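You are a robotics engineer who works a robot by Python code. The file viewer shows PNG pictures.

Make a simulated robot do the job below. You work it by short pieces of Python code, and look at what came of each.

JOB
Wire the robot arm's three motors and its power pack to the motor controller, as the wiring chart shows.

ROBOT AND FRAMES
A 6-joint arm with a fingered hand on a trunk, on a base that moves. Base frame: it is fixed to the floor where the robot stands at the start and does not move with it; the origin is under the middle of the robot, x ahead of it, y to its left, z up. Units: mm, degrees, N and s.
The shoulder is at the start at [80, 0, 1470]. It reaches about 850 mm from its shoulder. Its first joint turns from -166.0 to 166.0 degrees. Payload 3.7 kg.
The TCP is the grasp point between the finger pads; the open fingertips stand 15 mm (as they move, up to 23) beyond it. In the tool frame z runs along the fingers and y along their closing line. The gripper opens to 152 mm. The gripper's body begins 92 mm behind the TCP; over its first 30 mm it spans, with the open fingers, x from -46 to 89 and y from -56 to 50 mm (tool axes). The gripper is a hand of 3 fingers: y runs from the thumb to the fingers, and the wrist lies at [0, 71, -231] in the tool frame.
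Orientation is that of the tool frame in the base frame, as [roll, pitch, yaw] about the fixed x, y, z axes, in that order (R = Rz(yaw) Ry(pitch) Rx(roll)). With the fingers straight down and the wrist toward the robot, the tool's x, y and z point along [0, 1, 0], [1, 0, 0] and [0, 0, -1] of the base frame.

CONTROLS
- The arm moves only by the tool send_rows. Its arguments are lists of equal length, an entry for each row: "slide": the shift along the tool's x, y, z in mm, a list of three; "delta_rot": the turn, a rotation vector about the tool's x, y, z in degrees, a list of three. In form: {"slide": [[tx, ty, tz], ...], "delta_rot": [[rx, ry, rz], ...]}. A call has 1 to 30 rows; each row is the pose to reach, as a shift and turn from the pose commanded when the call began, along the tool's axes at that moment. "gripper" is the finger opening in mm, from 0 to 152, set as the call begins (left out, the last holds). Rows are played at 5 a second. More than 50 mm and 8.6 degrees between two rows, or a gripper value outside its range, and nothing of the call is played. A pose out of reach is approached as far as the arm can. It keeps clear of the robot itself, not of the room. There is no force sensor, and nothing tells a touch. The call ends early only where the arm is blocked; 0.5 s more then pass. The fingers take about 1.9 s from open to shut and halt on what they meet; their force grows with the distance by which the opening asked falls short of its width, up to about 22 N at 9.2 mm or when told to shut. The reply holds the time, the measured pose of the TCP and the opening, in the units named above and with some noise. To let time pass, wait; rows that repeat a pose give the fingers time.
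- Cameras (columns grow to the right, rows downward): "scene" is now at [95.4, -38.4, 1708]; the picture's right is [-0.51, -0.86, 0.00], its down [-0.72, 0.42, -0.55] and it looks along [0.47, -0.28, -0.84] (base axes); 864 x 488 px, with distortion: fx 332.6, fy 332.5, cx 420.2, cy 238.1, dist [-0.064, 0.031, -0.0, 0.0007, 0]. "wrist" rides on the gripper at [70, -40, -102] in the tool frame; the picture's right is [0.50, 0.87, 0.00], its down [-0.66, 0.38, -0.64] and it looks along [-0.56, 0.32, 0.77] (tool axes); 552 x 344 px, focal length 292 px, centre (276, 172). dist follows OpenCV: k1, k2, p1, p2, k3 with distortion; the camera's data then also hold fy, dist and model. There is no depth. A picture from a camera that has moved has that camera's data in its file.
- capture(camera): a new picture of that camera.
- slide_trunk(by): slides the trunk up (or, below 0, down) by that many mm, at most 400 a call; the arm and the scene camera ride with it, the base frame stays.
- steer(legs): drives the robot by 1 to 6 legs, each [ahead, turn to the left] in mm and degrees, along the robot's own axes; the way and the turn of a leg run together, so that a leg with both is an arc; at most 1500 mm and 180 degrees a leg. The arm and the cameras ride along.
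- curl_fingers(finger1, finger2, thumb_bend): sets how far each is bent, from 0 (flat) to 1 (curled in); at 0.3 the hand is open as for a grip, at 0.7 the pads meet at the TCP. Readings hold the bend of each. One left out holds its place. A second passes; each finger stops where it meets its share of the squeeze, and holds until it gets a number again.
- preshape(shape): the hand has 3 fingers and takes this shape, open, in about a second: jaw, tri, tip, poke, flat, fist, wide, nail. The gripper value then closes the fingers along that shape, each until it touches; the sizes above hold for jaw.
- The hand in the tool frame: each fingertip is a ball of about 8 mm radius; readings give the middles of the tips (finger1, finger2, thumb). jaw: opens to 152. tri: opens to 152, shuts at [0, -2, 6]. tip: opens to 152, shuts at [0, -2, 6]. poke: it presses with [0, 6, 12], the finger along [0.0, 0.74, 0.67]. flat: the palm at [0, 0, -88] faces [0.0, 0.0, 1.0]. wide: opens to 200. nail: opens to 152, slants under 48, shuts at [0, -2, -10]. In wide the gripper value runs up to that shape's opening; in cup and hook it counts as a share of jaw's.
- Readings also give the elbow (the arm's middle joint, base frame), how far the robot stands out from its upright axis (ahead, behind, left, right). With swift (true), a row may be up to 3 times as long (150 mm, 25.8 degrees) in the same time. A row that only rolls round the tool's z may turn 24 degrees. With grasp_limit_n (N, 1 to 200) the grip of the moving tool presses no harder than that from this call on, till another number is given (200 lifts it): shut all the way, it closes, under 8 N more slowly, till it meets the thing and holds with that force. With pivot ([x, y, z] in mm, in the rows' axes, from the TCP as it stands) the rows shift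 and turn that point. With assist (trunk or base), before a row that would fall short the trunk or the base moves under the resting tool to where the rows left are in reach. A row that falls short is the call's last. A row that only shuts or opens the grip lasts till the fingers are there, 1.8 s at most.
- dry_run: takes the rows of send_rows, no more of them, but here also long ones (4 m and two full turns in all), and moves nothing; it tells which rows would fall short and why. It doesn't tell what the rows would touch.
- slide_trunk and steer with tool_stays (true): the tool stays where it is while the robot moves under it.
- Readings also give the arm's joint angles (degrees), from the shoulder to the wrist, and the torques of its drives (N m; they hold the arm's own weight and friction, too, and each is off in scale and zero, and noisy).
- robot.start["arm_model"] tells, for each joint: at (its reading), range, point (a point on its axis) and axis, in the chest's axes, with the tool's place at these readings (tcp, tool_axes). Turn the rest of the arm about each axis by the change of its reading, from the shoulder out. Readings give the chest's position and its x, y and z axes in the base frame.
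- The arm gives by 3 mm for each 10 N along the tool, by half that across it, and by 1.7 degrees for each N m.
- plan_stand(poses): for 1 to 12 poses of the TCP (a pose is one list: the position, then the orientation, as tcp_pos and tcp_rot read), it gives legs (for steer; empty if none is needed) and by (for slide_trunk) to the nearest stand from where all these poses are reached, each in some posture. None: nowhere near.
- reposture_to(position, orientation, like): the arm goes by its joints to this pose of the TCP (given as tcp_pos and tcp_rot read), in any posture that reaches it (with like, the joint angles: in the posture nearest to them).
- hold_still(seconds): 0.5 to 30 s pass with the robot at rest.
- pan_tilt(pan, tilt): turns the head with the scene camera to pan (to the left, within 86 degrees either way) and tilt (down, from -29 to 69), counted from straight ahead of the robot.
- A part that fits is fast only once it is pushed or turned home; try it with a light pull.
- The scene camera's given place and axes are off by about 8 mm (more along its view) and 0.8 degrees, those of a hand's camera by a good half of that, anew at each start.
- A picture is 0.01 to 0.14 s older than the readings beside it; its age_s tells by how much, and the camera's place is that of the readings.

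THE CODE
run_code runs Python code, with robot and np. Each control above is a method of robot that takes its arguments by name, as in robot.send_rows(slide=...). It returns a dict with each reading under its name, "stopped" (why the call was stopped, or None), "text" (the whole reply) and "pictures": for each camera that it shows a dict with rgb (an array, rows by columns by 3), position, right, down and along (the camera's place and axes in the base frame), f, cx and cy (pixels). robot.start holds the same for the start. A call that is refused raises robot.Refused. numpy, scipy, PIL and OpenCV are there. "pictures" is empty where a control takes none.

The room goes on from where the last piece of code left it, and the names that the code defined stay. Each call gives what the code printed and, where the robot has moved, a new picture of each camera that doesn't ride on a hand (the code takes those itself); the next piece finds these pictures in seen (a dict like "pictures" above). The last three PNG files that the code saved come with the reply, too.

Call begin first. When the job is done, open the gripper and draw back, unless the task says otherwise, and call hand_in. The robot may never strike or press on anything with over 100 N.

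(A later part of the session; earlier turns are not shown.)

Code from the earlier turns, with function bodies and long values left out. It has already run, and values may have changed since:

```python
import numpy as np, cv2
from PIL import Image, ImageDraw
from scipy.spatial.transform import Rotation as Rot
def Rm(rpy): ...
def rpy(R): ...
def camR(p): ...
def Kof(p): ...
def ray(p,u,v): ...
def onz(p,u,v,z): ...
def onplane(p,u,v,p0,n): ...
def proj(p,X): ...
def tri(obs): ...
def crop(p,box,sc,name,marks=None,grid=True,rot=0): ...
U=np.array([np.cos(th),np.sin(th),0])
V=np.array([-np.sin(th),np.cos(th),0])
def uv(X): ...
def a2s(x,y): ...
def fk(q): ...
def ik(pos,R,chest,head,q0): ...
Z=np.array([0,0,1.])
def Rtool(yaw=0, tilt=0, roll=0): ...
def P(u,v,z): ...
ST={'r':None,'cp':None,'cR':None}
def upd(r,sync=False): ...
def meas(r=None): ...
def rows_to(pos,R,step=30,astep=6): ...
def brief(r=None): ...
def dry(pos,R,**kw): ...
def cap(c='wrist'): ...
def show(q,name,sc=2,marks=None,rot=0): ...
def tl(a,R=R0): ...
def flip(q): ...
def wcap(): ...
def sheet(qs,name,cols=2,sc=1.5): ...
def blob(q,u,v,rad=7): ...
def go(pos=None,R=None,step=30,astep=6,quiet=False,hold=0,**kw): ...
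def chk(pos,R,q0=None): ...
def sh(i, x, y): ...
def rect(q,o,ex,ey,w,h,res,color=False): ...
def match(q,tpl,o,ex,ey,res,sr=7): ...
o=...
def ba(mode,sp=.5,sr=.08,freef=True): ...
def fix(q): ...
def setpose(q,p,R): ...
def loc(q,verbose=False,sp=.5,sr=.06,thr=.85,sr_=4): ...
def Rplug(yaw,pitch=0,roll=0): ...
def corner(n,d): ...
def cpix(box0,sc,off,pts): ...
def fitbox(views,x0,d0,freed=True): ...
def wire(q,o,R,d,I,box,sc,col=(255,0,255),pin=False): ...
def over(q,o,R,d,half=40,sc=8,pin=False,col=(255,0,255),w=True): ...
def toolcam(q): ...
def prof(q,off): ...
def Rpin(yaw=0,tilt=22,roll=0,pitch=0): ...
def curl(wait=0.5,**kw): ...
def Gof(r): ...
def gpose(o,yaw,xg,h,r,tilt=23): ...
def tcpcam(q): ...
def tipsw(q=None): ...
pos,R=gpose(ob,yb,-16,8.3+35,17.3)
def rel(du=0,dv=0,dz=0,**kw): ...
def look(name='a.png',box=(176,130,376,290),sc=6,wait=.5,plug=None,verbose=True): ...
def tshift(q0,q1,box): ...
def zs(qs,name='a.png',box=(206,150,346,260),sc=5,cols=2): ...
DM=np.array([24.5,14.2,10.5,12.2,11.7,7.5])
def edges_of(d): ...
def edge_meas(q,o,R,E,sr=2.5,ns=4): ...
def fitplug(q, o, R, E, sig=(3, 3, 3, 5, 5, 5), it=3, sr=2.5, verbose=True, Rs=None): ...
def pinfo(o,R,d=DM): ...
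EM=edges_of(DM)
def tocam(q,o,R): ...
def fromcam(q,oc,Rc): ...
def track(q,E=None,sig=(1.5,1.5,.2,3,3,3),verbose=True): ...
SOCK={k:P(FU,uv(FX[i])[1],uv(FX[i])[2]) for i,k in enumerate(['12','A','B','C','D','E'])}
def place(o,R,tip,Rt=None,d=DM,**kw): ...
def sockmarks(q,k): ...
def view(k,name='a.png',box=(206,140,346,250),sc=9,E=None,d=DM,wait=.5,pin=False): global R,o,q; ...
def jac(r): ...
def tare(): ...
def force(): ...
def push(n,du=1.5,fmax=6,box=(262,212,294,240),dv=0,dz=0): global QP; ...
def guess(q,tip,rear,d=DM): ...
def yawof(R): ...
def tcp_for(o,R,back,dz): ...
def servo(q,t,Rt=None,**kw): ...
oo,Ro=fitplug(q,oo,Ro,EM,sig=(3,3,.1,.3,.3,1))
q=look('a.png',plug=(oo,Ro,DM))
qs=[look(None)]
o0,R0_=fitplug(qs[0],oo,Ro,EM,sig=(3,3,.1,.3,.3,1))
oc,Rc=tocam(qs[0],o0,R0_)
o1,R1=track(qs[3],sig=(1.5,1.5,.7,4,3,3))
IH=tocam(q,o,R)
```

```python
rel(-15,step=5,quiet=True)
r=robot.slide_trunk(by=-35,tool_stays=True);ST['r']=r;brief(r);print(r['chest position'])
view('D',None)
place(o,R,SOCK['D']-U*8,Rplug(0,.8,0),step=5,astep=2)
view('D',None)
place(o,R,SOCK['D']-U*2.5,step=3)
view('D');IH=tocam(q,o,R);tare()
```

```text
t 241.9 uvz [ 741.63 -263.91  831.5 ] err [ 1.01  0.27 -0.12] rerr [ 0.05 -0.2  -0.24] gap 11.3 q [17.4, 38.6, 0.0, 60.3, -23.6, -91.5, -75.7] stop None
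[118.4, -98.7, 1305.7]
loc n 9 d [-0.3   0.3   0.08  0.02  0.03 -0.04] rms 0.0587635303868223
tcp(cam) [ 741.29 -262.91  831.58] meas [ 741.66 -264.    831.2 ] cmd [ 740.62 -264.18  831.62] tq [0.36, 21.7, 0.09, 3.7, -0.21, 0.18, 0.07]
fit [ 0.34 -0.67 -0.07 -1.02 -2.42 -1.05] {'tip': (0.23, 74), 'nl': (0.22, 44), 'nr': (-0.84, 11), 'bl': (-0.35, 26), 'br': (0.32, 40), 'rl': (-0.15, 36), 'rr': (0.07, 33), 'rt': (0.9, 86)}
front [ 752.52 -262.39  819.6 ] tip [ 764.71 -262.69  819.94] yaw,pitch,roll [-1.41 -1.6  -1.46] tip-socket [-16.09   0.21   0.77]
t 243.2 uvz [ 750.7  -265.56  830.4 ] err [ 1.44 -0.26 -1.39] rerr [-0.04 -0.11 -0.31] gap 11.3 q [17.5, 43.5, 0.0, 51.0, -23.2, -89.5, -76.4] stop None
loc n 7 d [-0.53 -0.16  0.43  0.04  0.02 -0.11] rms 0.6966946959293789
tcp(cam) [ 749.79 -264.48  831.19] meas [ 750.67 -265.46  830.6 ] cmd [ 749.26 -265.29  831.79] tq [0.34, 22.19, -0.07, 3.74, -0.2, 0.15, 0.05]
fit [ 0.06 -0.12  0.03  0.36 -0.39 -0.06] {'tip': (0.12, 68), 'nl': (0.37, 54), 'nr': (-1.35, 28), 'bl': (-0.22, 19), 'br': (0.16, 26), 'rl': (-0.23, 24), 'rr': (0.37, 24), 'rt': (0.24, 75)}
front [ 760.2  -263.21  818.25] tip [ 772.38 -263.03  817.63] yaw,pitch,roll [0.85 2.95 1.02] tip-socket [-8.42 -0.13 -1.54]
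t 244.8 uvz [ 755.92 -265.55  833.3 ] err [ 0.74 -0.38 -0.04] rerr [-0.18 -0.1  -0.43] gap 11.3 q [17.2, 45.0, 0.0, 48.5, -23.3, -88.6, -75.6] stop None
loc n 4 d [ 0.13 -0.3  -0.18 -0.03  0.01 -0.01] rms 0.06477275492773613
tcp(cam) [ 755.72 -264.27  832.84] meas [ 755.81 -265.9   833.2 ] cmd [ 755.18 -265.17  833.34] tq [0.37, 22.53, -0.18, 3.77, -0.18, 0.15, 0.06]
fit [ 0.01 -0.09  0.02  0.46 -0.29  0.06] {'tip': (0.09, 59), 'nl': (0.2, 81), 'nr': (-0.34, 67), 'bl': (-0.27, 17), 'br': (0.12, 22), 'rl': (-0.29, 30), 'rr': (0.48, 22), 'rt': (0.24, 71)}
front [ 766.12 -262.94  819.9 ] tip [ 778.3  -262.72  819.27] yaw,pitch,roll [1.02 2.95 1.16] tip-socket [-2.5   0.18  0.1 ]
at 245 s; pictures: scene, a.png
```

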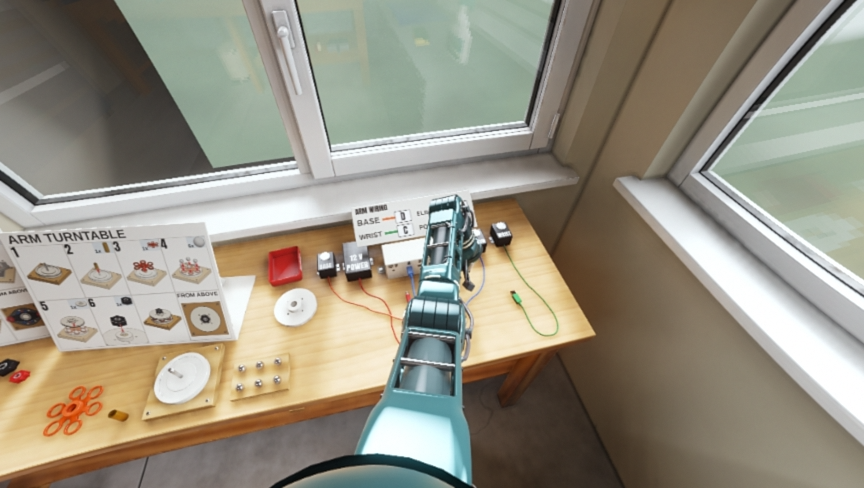

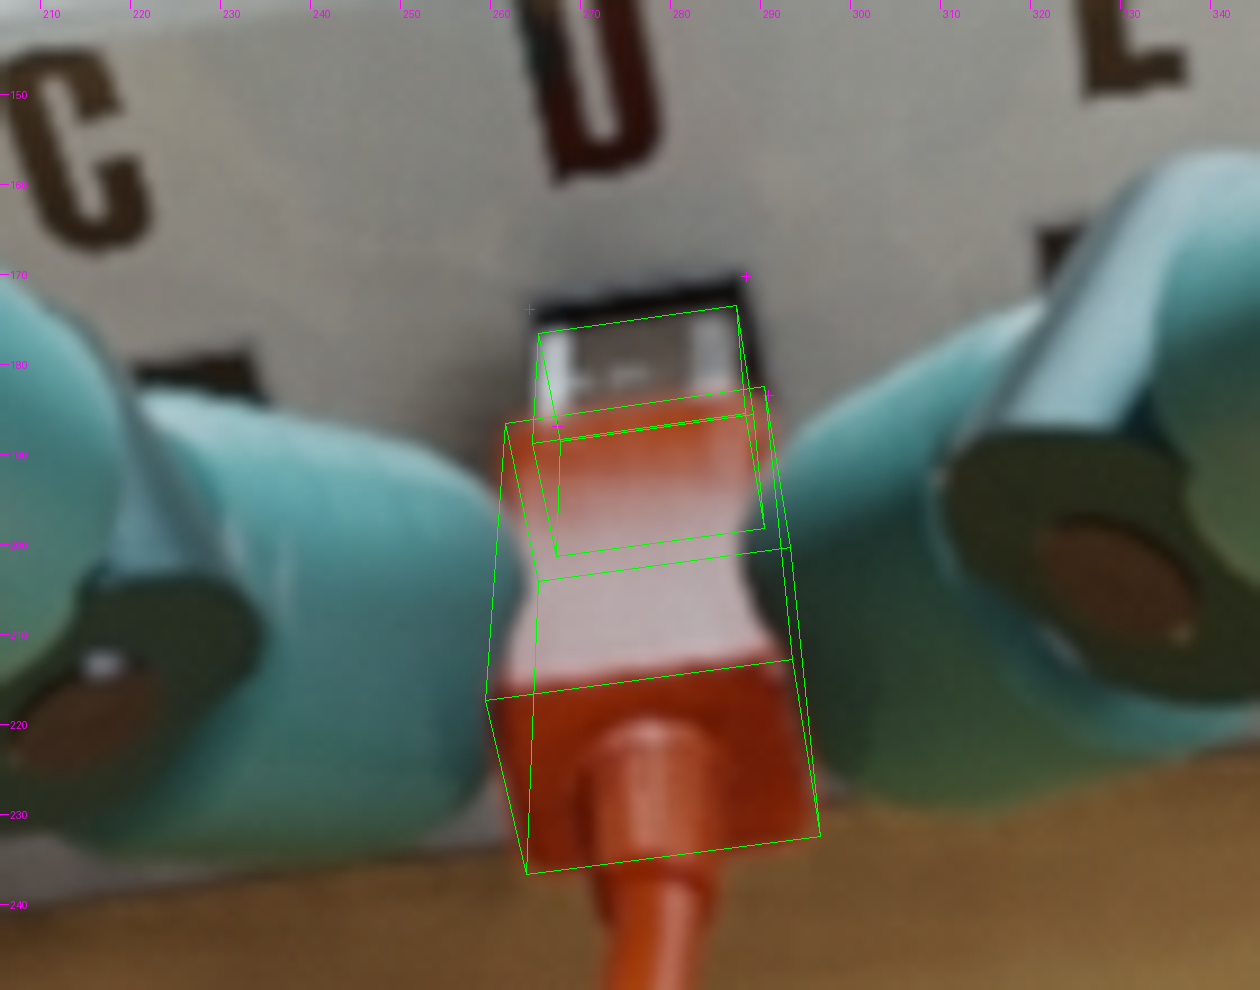

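```python
place(o,R,SOCK['D']-U*2.8-V*.1,Rplug(0,.8,0),step=3,astep=1)
view('D','b.png');IH=tocam(q,o,R);tare()
e=uv(o+R[:,0]*DM[3]-SOCK['D'])
if abs(e[1])>.3 or abs(e[2])>.3:
    rel(0,-e[1],-e[2],quiet=True);view('D','b.png');tare()
```

```text
t 246.2 uvz [ 755.22 -265.66  831.3 ] err [ 0.89 -0.88 -1.09] rerr [ 0.02 -0.13  0.04] gap 11.3 q [17.1, 42.1, 0.0, 53.7, -23.6, -88.8, -75.0] stop None
loc n 6 d [-0.31 -0.23  0.25 -0.02  0.02 -0.04] rms 0.08335800352536986
tcp(cam) [ 754.83 -264.06  832.34] meas [ 755.22 -265.66  831.3 ] cmd [ 754.32 -264.77  832.39] tq [0.23, 22.91, 0.0, 3.67, -0.21, 0.17, 0.04]
fit [-0.07  0.02  0.02 -0.25  0.06  0.02] {'tip': (0.13, 75), 'nl': (0.38, 95), 'nr': (-0.42, 72), 'bl': (-0.25, 21), 'br': (0.14, 28), 'rl': (-0.25, 38), 'rr': (0.37, 30), 'rt': (0.3, 84)}
front [ 765.71 -262.99  819.75] tip [ 777.91 -262.9   819.55] yaw,pitch,roll [ 0.45  0.94 -0.15] tip-socket [-2.89  0.    0.38]
loc n 6 d [-0.35 -0.21  0.21 -0.02  0.01 -0.03] rms 0.07796595235421498
tcp(cam) [ 754.9  -264.07  832.42] meas [ 755.31 -265.63  831.4 ] cmd [ 754.32 -264.78  832.02] tq [0.27, 22.64, -0.08, 3.79, -0.19, 0.14, 0.02]
fit [ 0.09  0.01  0.01  0.04  0.06 -0.18] {'tip': (0.09, 64), 'nl': (0.14, 81), 'nr': (-0.02, 63), 'bl': (-0.28, 18), 'br': (0.12, 24), 'rl': (-0.26, 34), 'rr': (0.32, 27), 'rt': (0.27, 74)}
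front [ 765.8  -263.09  819.82] tip [ 778.   -263.03  819.61] yaw,pitch,roll [ 0.27  0.99 -0.11] tip-socket [-2.8  -0.13  0.44]
at 248 s; pictures: scene, b.png
```

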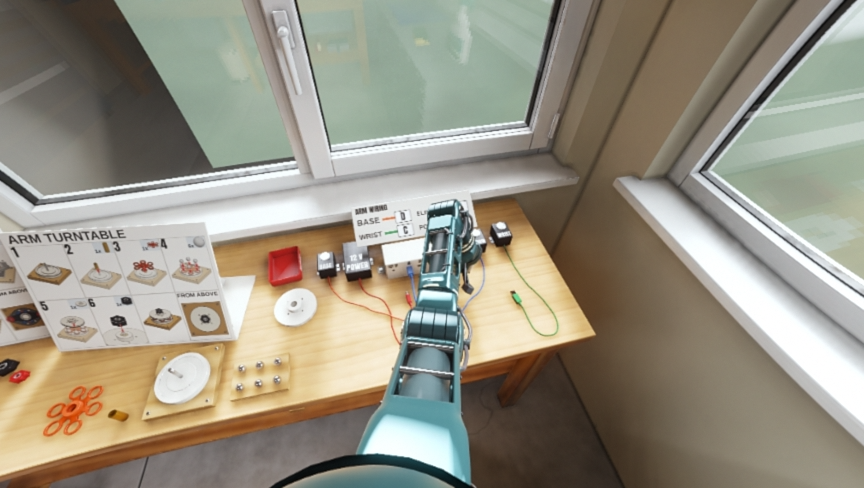

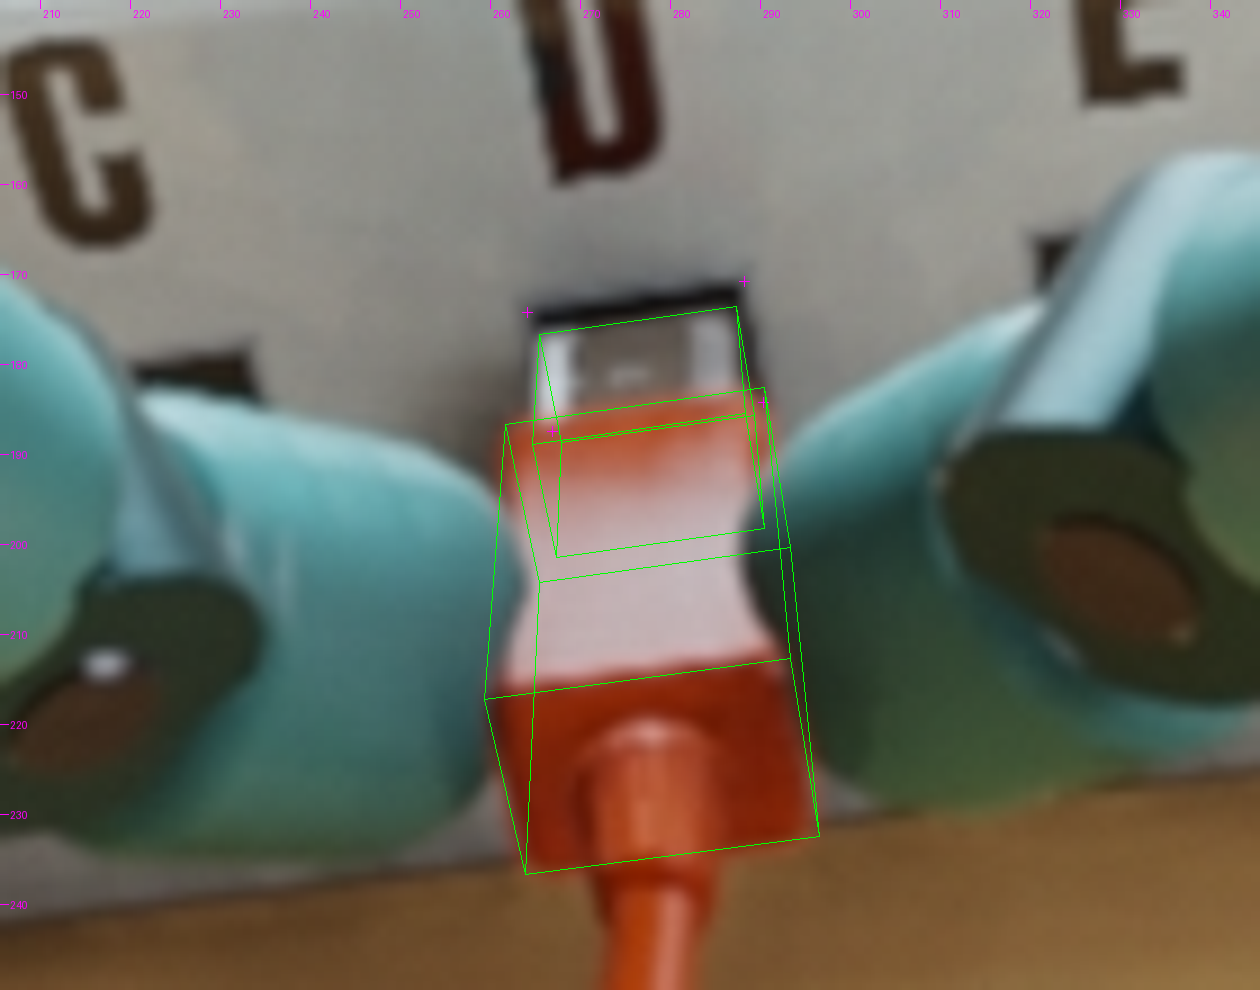

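```python
rel(0,0,-.2,quiet=True)
push(9,fmax=7,box=(262,208,294,238))
zs(QP[1:],cols=3,sc=4)
```

```text
cmd [ 755.82 -264.78  831.82] front [ 767.28 -262.56  819.44] F [ 0.68  0.01 -1.11] slip (array([0.12, 0.42], dtype=float32), 0.98) nf 6
cmd [ 757.32 -264.78  831.82] front [ 768.08 -262.98  819.32] F [ 1.66 -0.23 -0.81] slip (array([0.12, 0.57], dtype=float32), 0.98) nf 6
cmd [ 758.82 -264.78  831.82] front [ 769.44 -262.81  819.8 ] F [ 3.03 -0.3  -0.33] slip (array([0.08, 0.62], dtype=float32), 0.98) nf 5
cmd [ 760.32 -264.78  831.82] front [ 769.95 -263.23  819.09] F [ 3.81 -0.63 -0.6 ] slip (array([0.17, 0.94], dtype=float32), 0.99) nf 5
cmd [ 761.82 -264.78  831.82] front [ 772.07 -263.07  819.31] F [ 3.19 -0.43 -0.98] slip (array([0.14, 0.69], dtype=float32), 0.98) nf 5
cmd [ 763.32 -264.78  831.82] front [ 772.66 -263.05  819.43] F [ 4.15 -0.48 -0.59] slip (array([0.1, 0.8], dtype=float32), 0.98) nf 5
cmd [ 764.82 -264.78  831.82] front [ 773.17 -263.58  820.35] F [ 4.84 -0.85 -0.06] slip (array([0.14, 0.49], dtype=float32), 0.98) nf 5
cmd [ 766.32 -264.78  831.82] front [ 774.3  -263.57  820.15] F [ 6.32 -0.78 -0.14] slip (array([0.13, 0.72], dtype=float32), 0.99) nf 4
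cmd [ 767.82 -264.78  831.82] front [ 774.74 -263.04  820.34] F [ 7.68 -0.72 -0.64] slip (array([0.02, 1.  ], dtype=float32), 0.99) nf 4
at 257 s; pictures: scene, a.png
```

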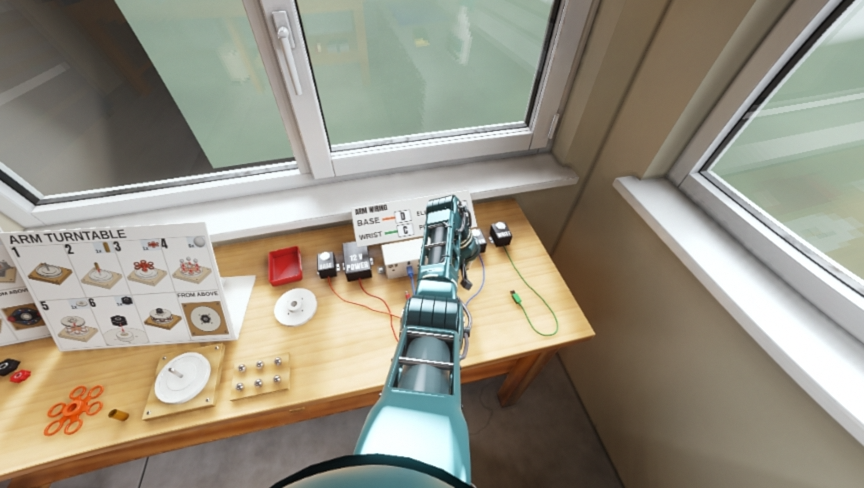

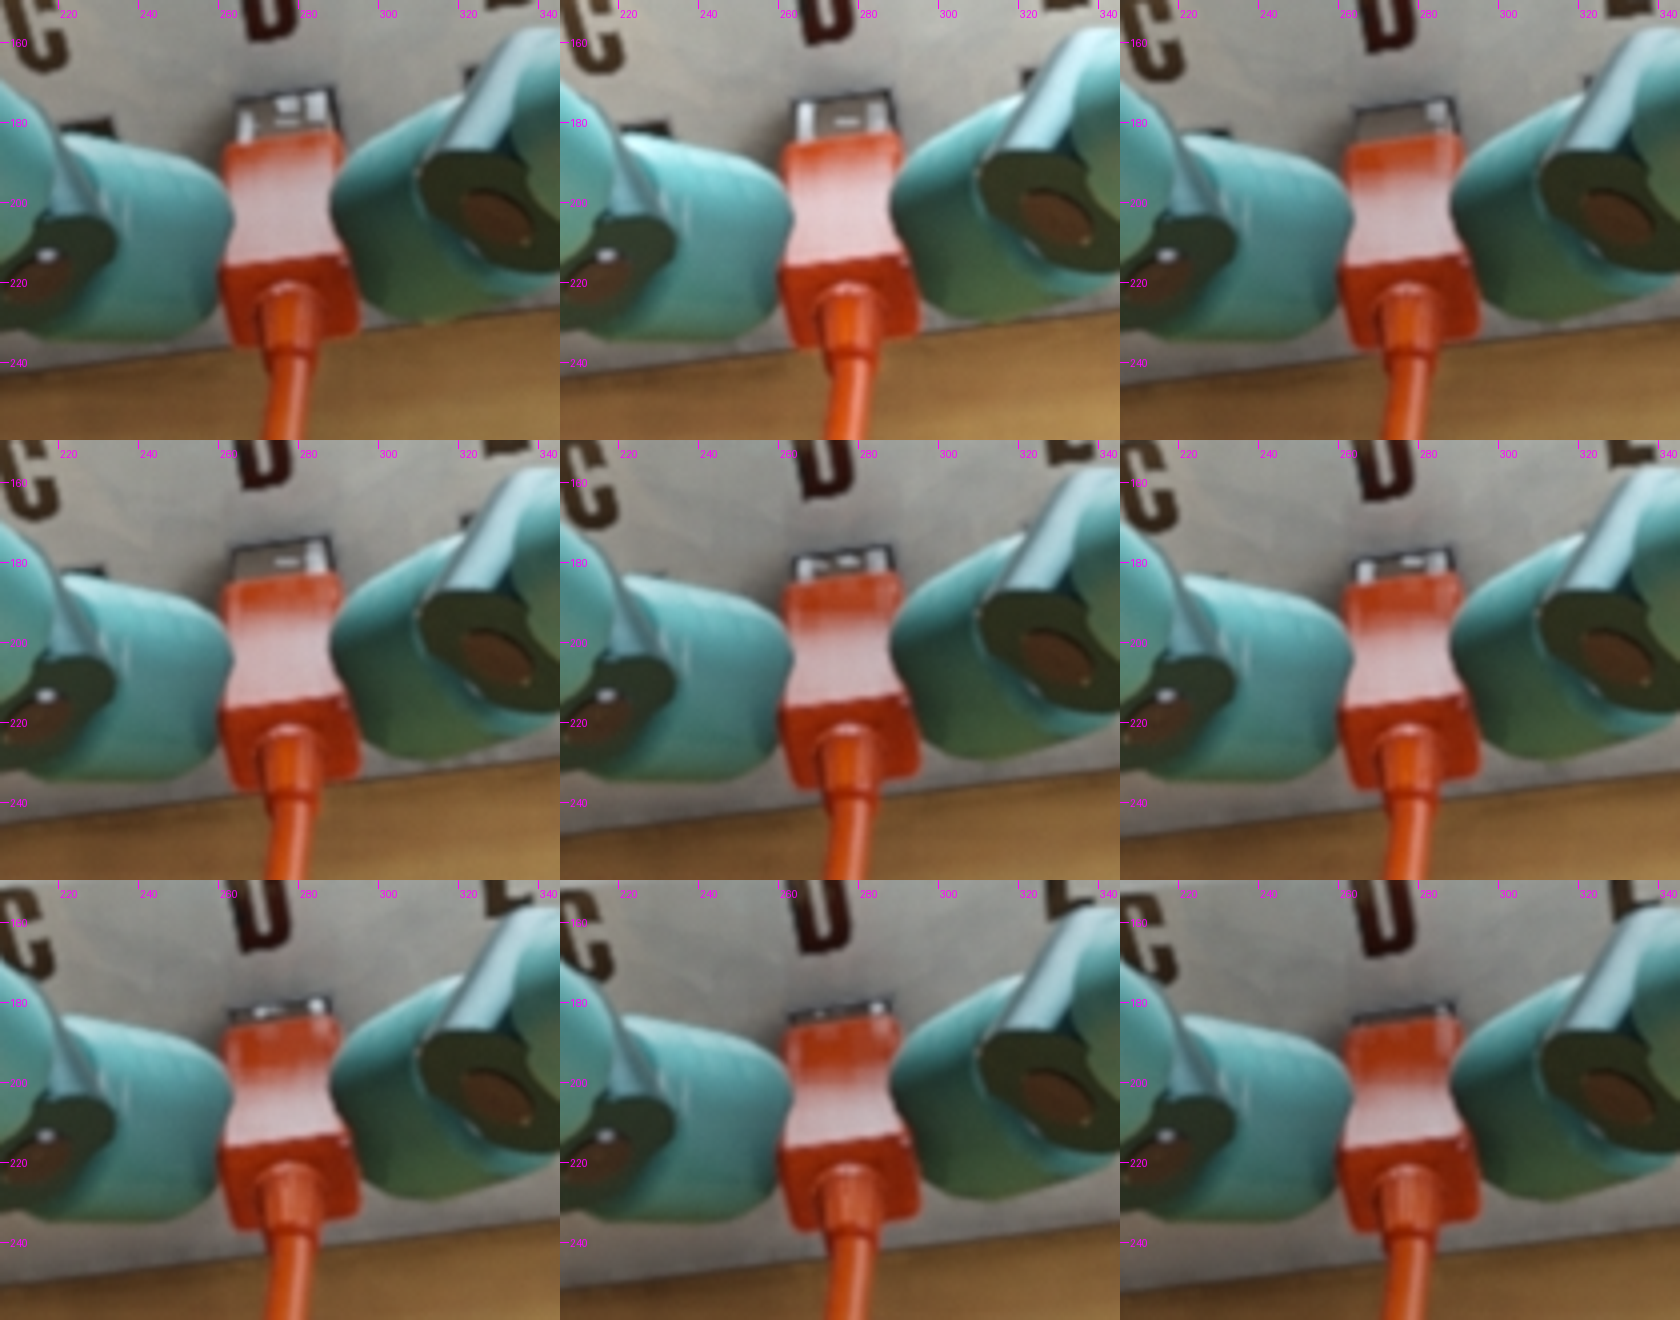

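```python
push(7,fmax=14,box=(262,208,294,238))
zs(QP[1:],cols=3,sc=4)
```

```text
cmd [ 769.32 -264.78  831.82] front [ 780.94 -262.17  820.12] F [ 2.11 -1.09 -0.48] slip (array([4.16, 5.07], dtype=float32), 0.98) nf 3
cmd [ 770.82 -264.78  831.82] front [ 782.35 -263.54  820.67] F [ 1.25 -0.01 -0.63] slip (array([-0.07,  8.85], dtype=float32), 0.97) nf 4
cmd [ 772.32 -264.78  831.82] front [ 782.96 -262.99  820.3 ] F [ 2.2  -0.43  1.26] slip (array([0.61, 8.77], dtype=float32), 0.96) nf 4
cmd [ 773.82 -264.78  831.82] front [ 783.86 -263.4   819.55] F [ 3.11 -0.65  0.59] slip (array([-0.36,  8.77], dtype=float32), 0.96) nf 3
cmd [ 775.32 -264.78  831.82] front [ 786.   -262.54  819.96] F [ 3.52 -0.98 -0.28] slip (array([ 3., 12.]), 0) nf 4
cmd [ 776.82 -264.78  831.82] front [ 787.09 -263.09  819.33] F [2.91 0.02 1.82] slip (array([ 2., 12.]), 0) nf 4
cmd [ 778.32 -264.78  831.82] front [ 787.33 -263.    819.1 ] F [ 4.81 -0.29  1.06] slip (array([ 2., 12.]), 0) nf 4
at 264 s; pictures: scene, a.png
```

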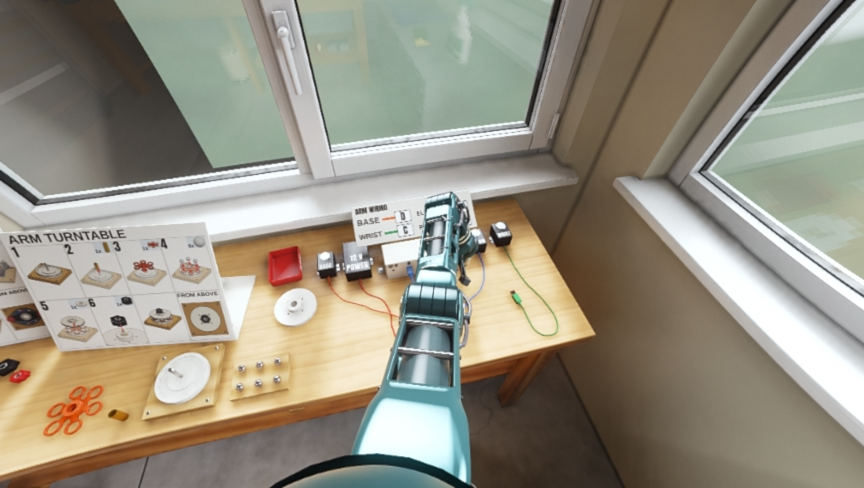

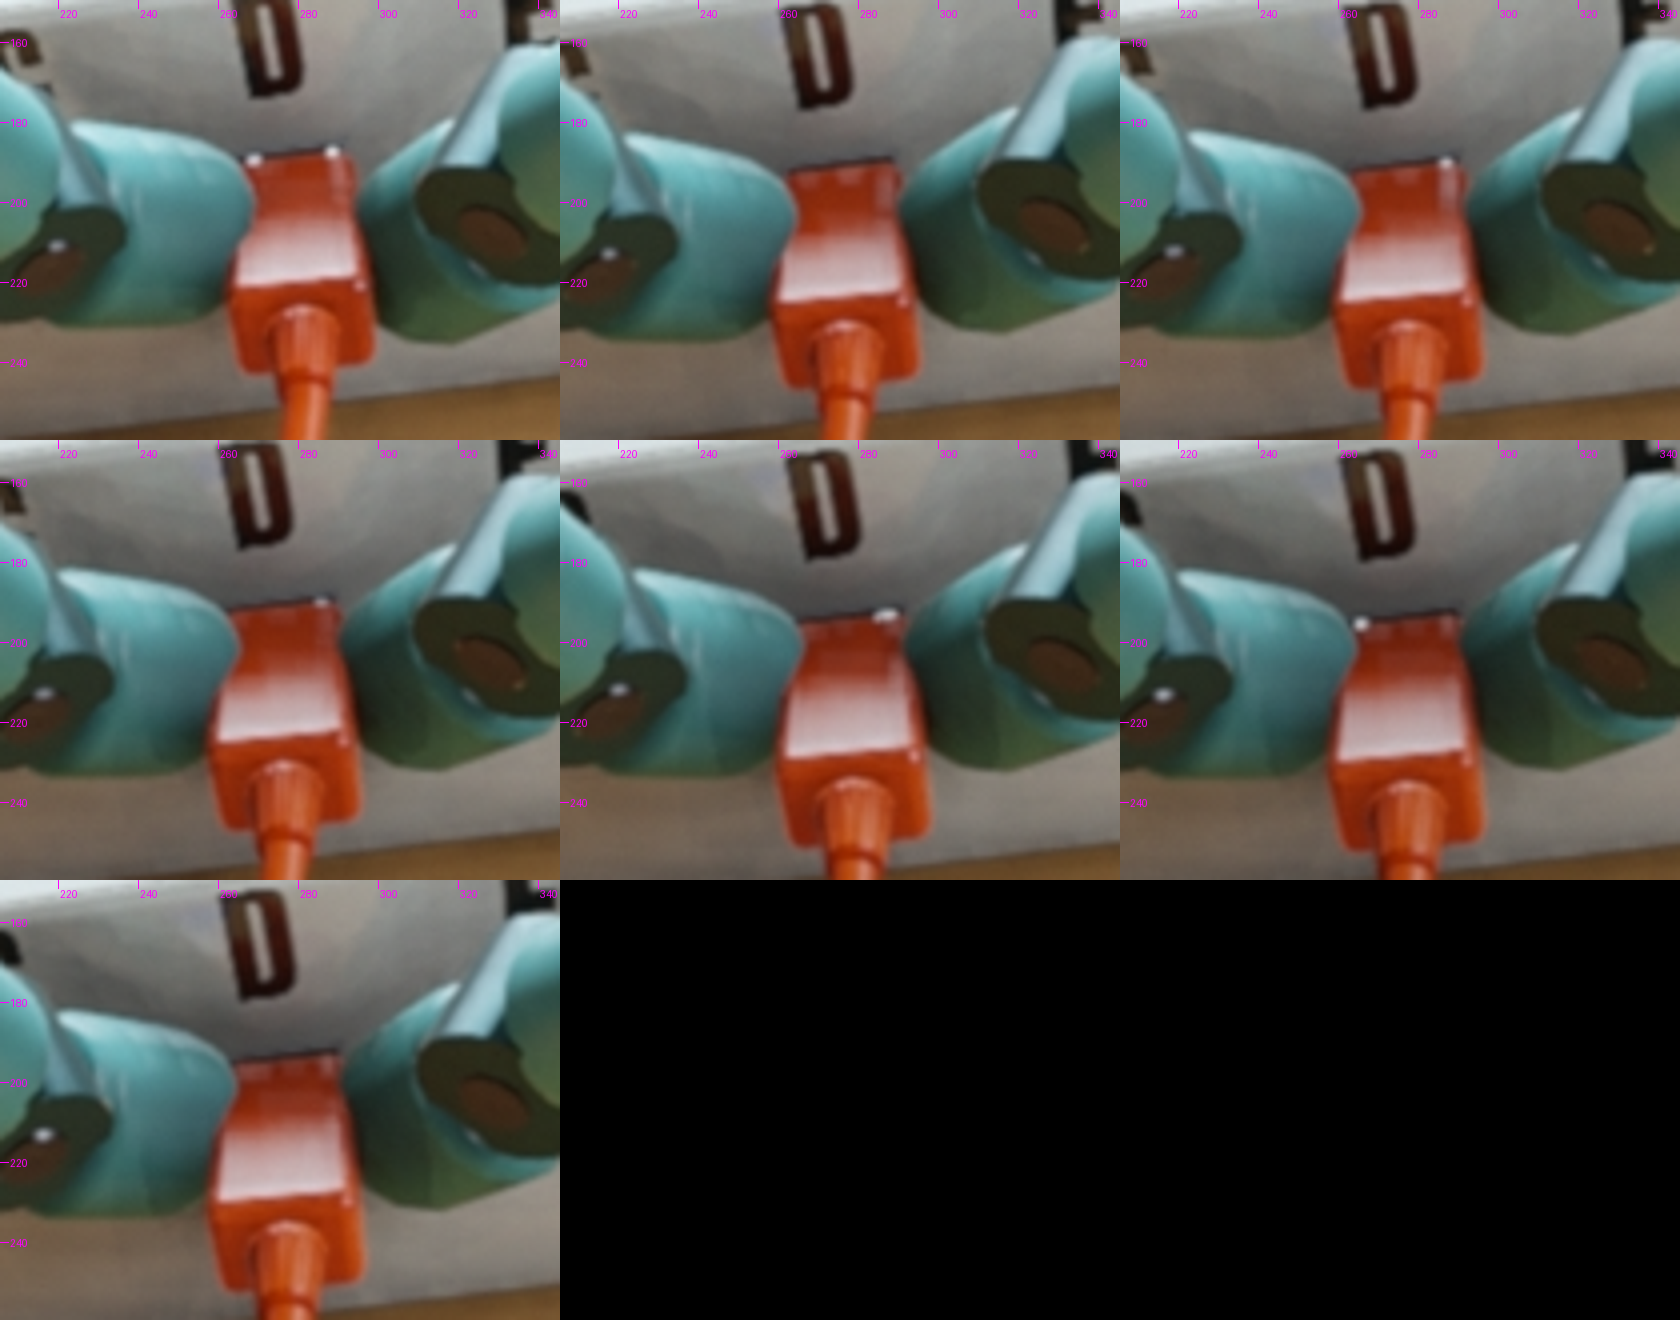

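```python
rel(-3.5,quiet=True)
curl(finger1=.59,thumb_bend=.59)
q=look(None)
servo(q,P(745,uv(SOCK['D'])[1]+.3,829),Rpin(0,23),step=6,astep=2)
q=look(None)
ER={k:EM[k] for k in('bl','br','rl','rr','rt')}
o,R=fitplug(q,SOCK['D']-U*4.5,Rplug(0,0,0),ER,sig=(3,.7,.2,2,.5,1));print(pinfo(o,R))
I=crop(q,(176,130,376,290),6,None);wire(q,o,R,DM,I,(176,130),6,col=(0,0,255));I.save('a.png')
```

```text
bend [0.59, 0.0, 0.59] tips [[25.0, 14.9, 5.8], [-98.7, 56.9, -13.1], [-0.1, -30.3, 7.6]] gap 36.0
loc n 6 d [ 0.28 -0.38  0.58  0.01  0.03 -0.04] rms 0.07097351923967829
tcp(cam) [ 775.61 -263.81  831.5 ] meas [ 775.79 -264.25  831.6 ] cmd [ 774.82 -264.78  831.82] tq [0.4, 23.87, 0.07, 3.65, -0.22, 0.15, 0.04]
t 268.5 uvz [ 744.24 -263.54  830.7 ] err [0.02 0.03 1.39] rerr [ 0.01 -0.17 -0.12] gap 36.0 q [13.4, 34.5, 0.0, 65.5, -32.3, -89.1, -71.9] stop None
loc n 12 d [-0.26  0.8  -0.2  -0.    0.11 -0.04] rms 0.07668478931078286
tcp(cam) [ 743.55 -261.8   829.33] meas [ 744.02 -263.5   830.3 ] cmd [ 744.21 -263.57  829.31] tq [0.2, 20.79, -0.03, 3.83, -0.29, 0.22, 0.07]
fit [ 1.15  0.17  0.03  1.98  0.88 -0.26] {'bl': (-0.16, 64), 'br': (0.29, 54), 'rl': (-0.22, 52), 'rr': (0.26, 46), 'rt': (0.74, 70)}
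front [ 777.45 -262.73  819.2 ] tip [ 789.65 -262.78  819.01] yaw,pitch,roll [-0.24  0.88  1.98]
at 269 s; pictures: scene, a.png
```

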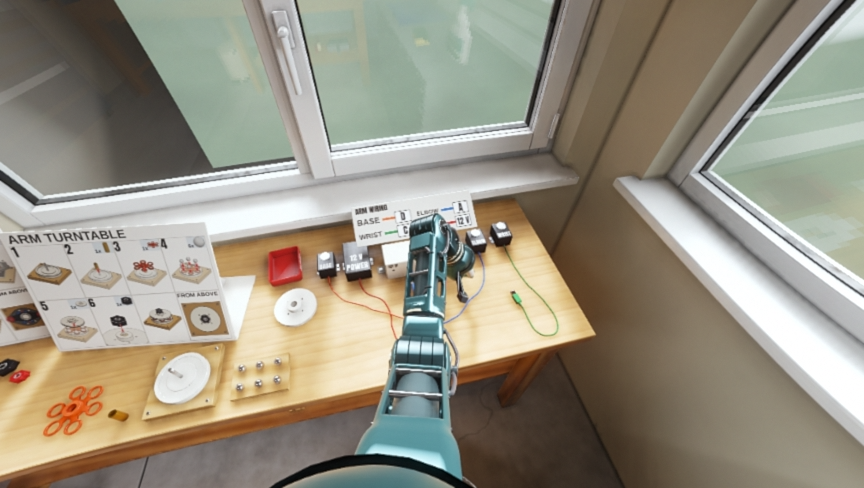

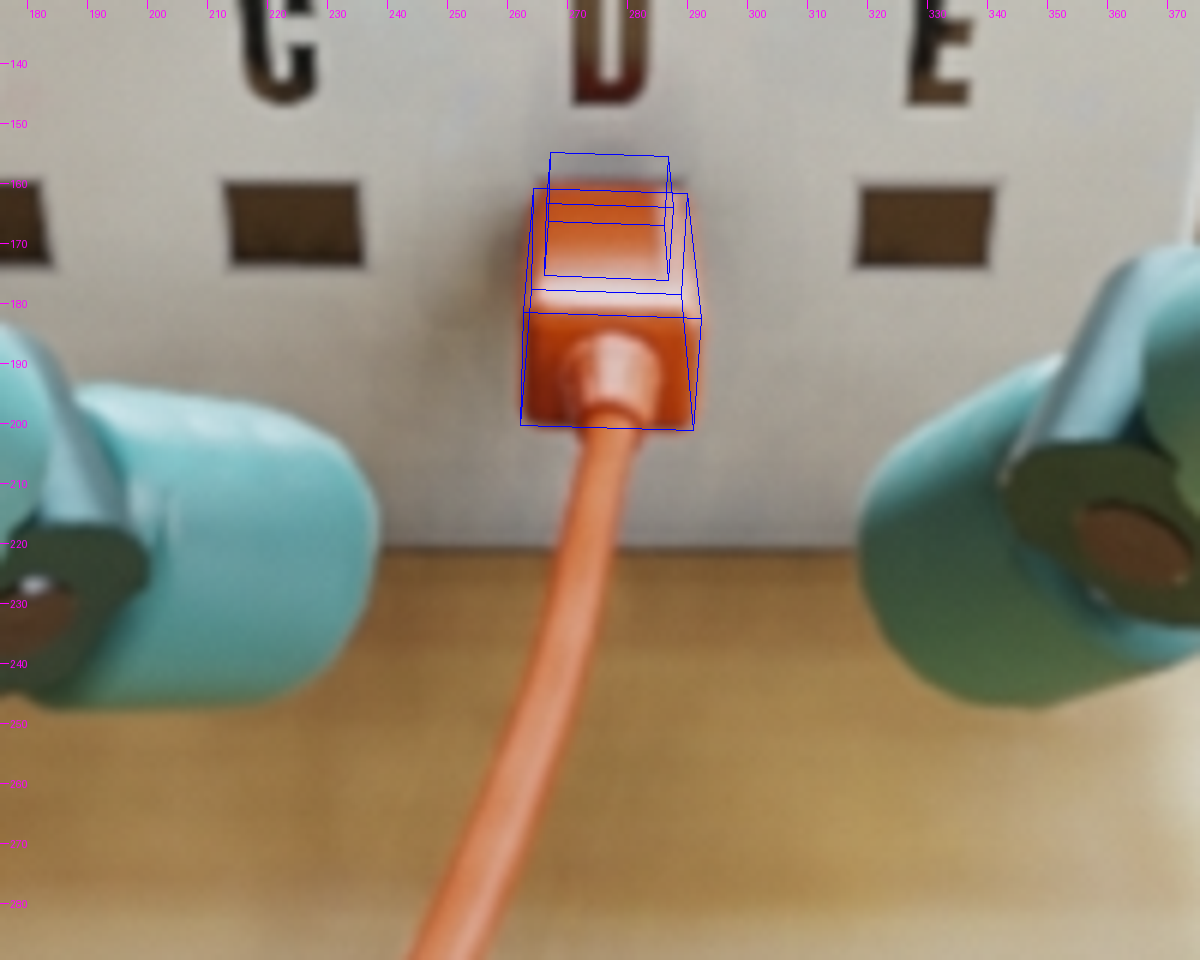

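```python
tare()
rel(0,0,-.8,quiet=True)
curl(finger1=.684,thumb_bend=.682,wait=1);print(force())
def push2(n,du=1.5,fmax=14,box=None):
    global QP
    QP=[look(None,wait=0,verbose=False)]
    for i in range(n):
        rel(du,quiet=True);qq=look(None,verbose=False);QP.append(qq);F=force()
        print('cmd',uv(ST['cp']),'tcp',uv(tcpcam(qq)[0]),'F',F,'tips',ST['r']['fingertips'][0],ST['r']['fingertips'][2])
        if np.linalg.norm(F)>fmax or ST['bad']: break
push2(8,fmax=8)
zs(QP,cols=3,sc=4,box=(206,135,346,245))
```

```text
bend [0.68, 0.0, 0.68] tips [[11.1, 6.7, 7.3], [-98.7, 56.9, -13.1], [-0.3, -12.2, 5.9]] gap 6.4
[ 0.37 -0.33 -0.65]
cmd [ 745.71 -263.57  828.51] tcp [ 745.63 -262.06  827.83] F [ 0.45 -0.64 -0.32] tips [10.3, 6.5, 4.7] [-0.3, -12.2, 5.9]
cmd [ 747.21 -263.57  828.51] tcp [ 746.54 -262.47  828.2 ] F [ 0.2  -0.14 -0.58] tips [11.4, 6.6, 5.7] [-0.3, -12.2, 5.9]
cmd [ 748.71 -263.57  828.51] tcp [ 747.49 -262.55  828.35] F [ 2.73 -0.97 -0.34] tips [10.3, 6.3, 7.2] [-0.3, -12.2, 5.9]
cmd [ 750.21 -263.57  828.51] tcp [ 748.81 -262.07  828.19] F [ 3.1  -0.48  0.53] tips [12.1, 6.7, 5.2] [-0.1, -12.4, 5.6]
cmd [ 751.71 -263.57  828.51] tcp [ 749.13 -261.71  828.56] F [ 7.2  -1.17  0.17] tips [10.7, 5.5, 9.0] [-0.1, -11.8, 5.7]
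cmd [ 753.21 -263.57  828.51] tcp [ 749.42 -261.73  828.4 ] F [ 7.99 -1.06  1.03] tips [10.7, 5.5, 9.0] [-0.1, -11.8, 5.7]
at 277 s; pictures: scene, a.png
```

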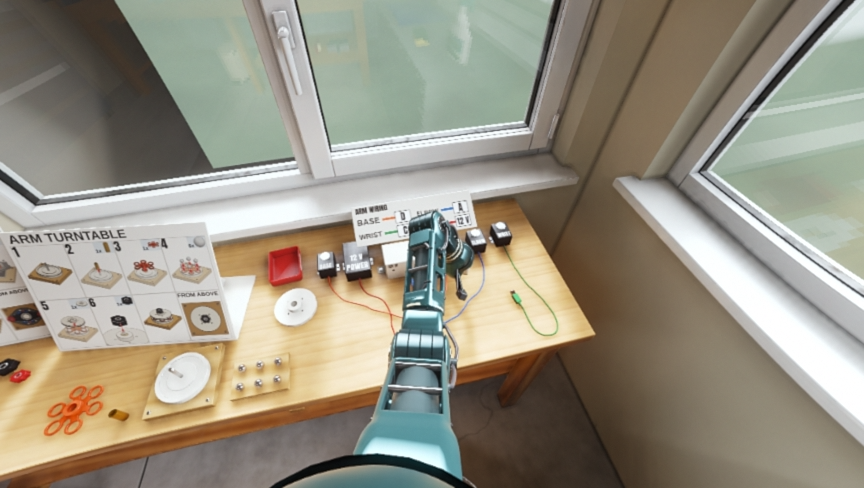

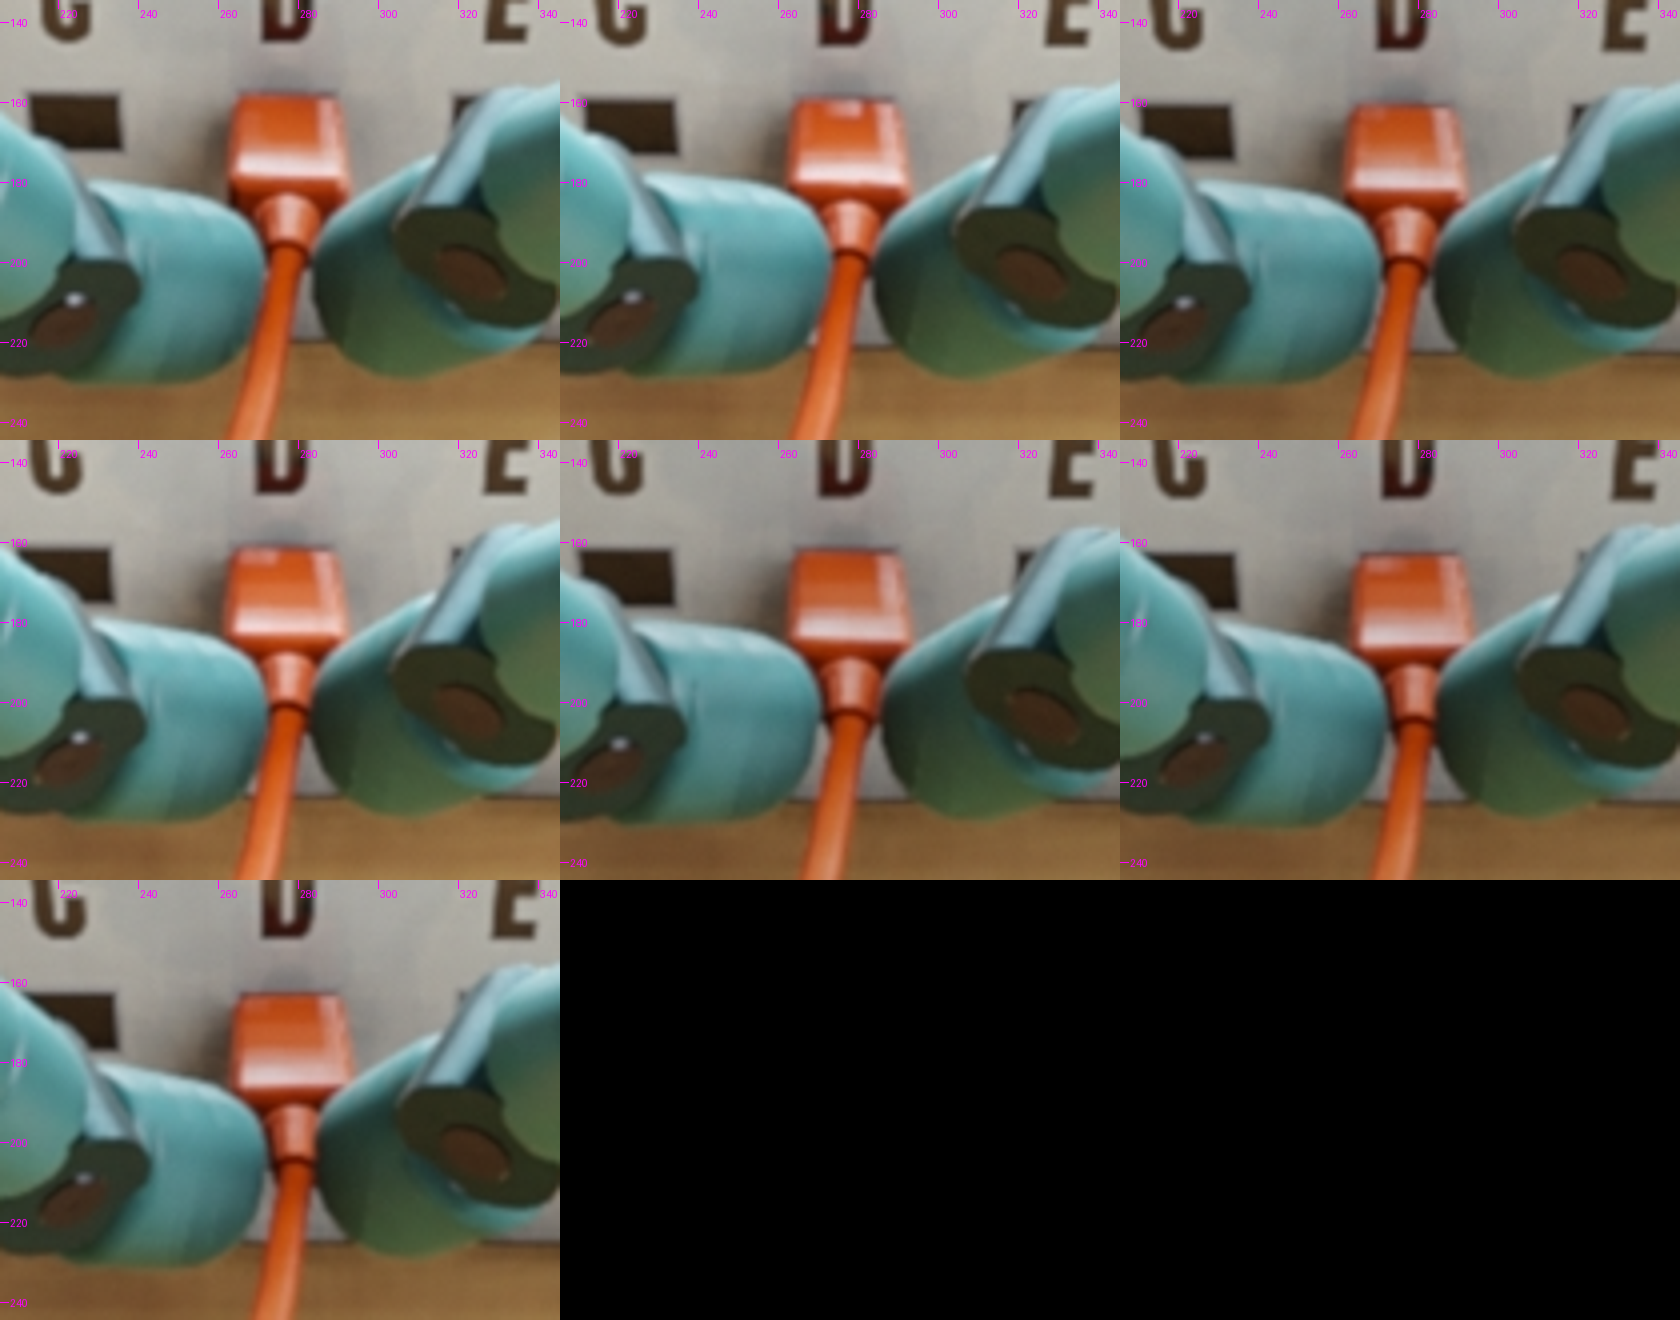

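```python
push2(8,fmax=15.5)
zs(QP,cols=3,sc=4,box=(206,135,346,245))
```

```text
cmd [ 754.71 -263.57  828.51] tcp [ 753.84 -262.07  828.45] F [3.42 0.34 0.14] tips [13.2, 8.0, 5.8] [-0.9, -13.0, 7.3]
cmd [ 756.21 -263.57  828.51] tcp [ 754.83 -262.49  828.6 ] F [ 3.65 -0.64  0.05] tips [14.6, 8.9, 7.5] [0.0, -14.2, 7.0]
cmd [ 757.71 -263.57  828.51] tcp [ 754.83 -262.65  828.14] F [ 4.96 -0.19  0.45] tips [14.6, 8.9, 7.5] [-0.1, -12.9, 5.8]
cmd [ 759.21 -263.57  828.51] tcp [ 755.36 -262.82  828.07] F [ 7.61 -0.96  0.37] tips [14.6, 8.9, 7.5] [-0.1, -12.9, 5.8]
cmd [ 760.71 -263.57  828.51] tcp [ 756.77 -262.96  828.38] F [ 8.11 -0.76  1.44] tips [16.5, 8.1, 7.6] [-0.1, -12.9, 5.8]
cmd [ 762.21 -263.57  828.51] tcp [ 760.89 -262.87  828.34] F [ 3.84  0.01 -0.07] tips [15.1, 8.6, 7.5] [-0.2, -12.3, 5.6]
cmd [ 763.71 -263.57  828.51] tcp [ 761.49 -263.06  828.25] F [ 5.88 -0.37  0.46] tips [15.1, 8.6, 7.5] [-0.2, -12.3, 5.6]
cmd [ 765.21 -263.57  828.51] tcp [ 762.28 -263.26  828.24] F [ 5.85 -0.46  0.78] tips [15.1, 8.6, 7.5] [-0.2, -12.3, 5.6]
at 285 s; pictures: scene, a.png
```

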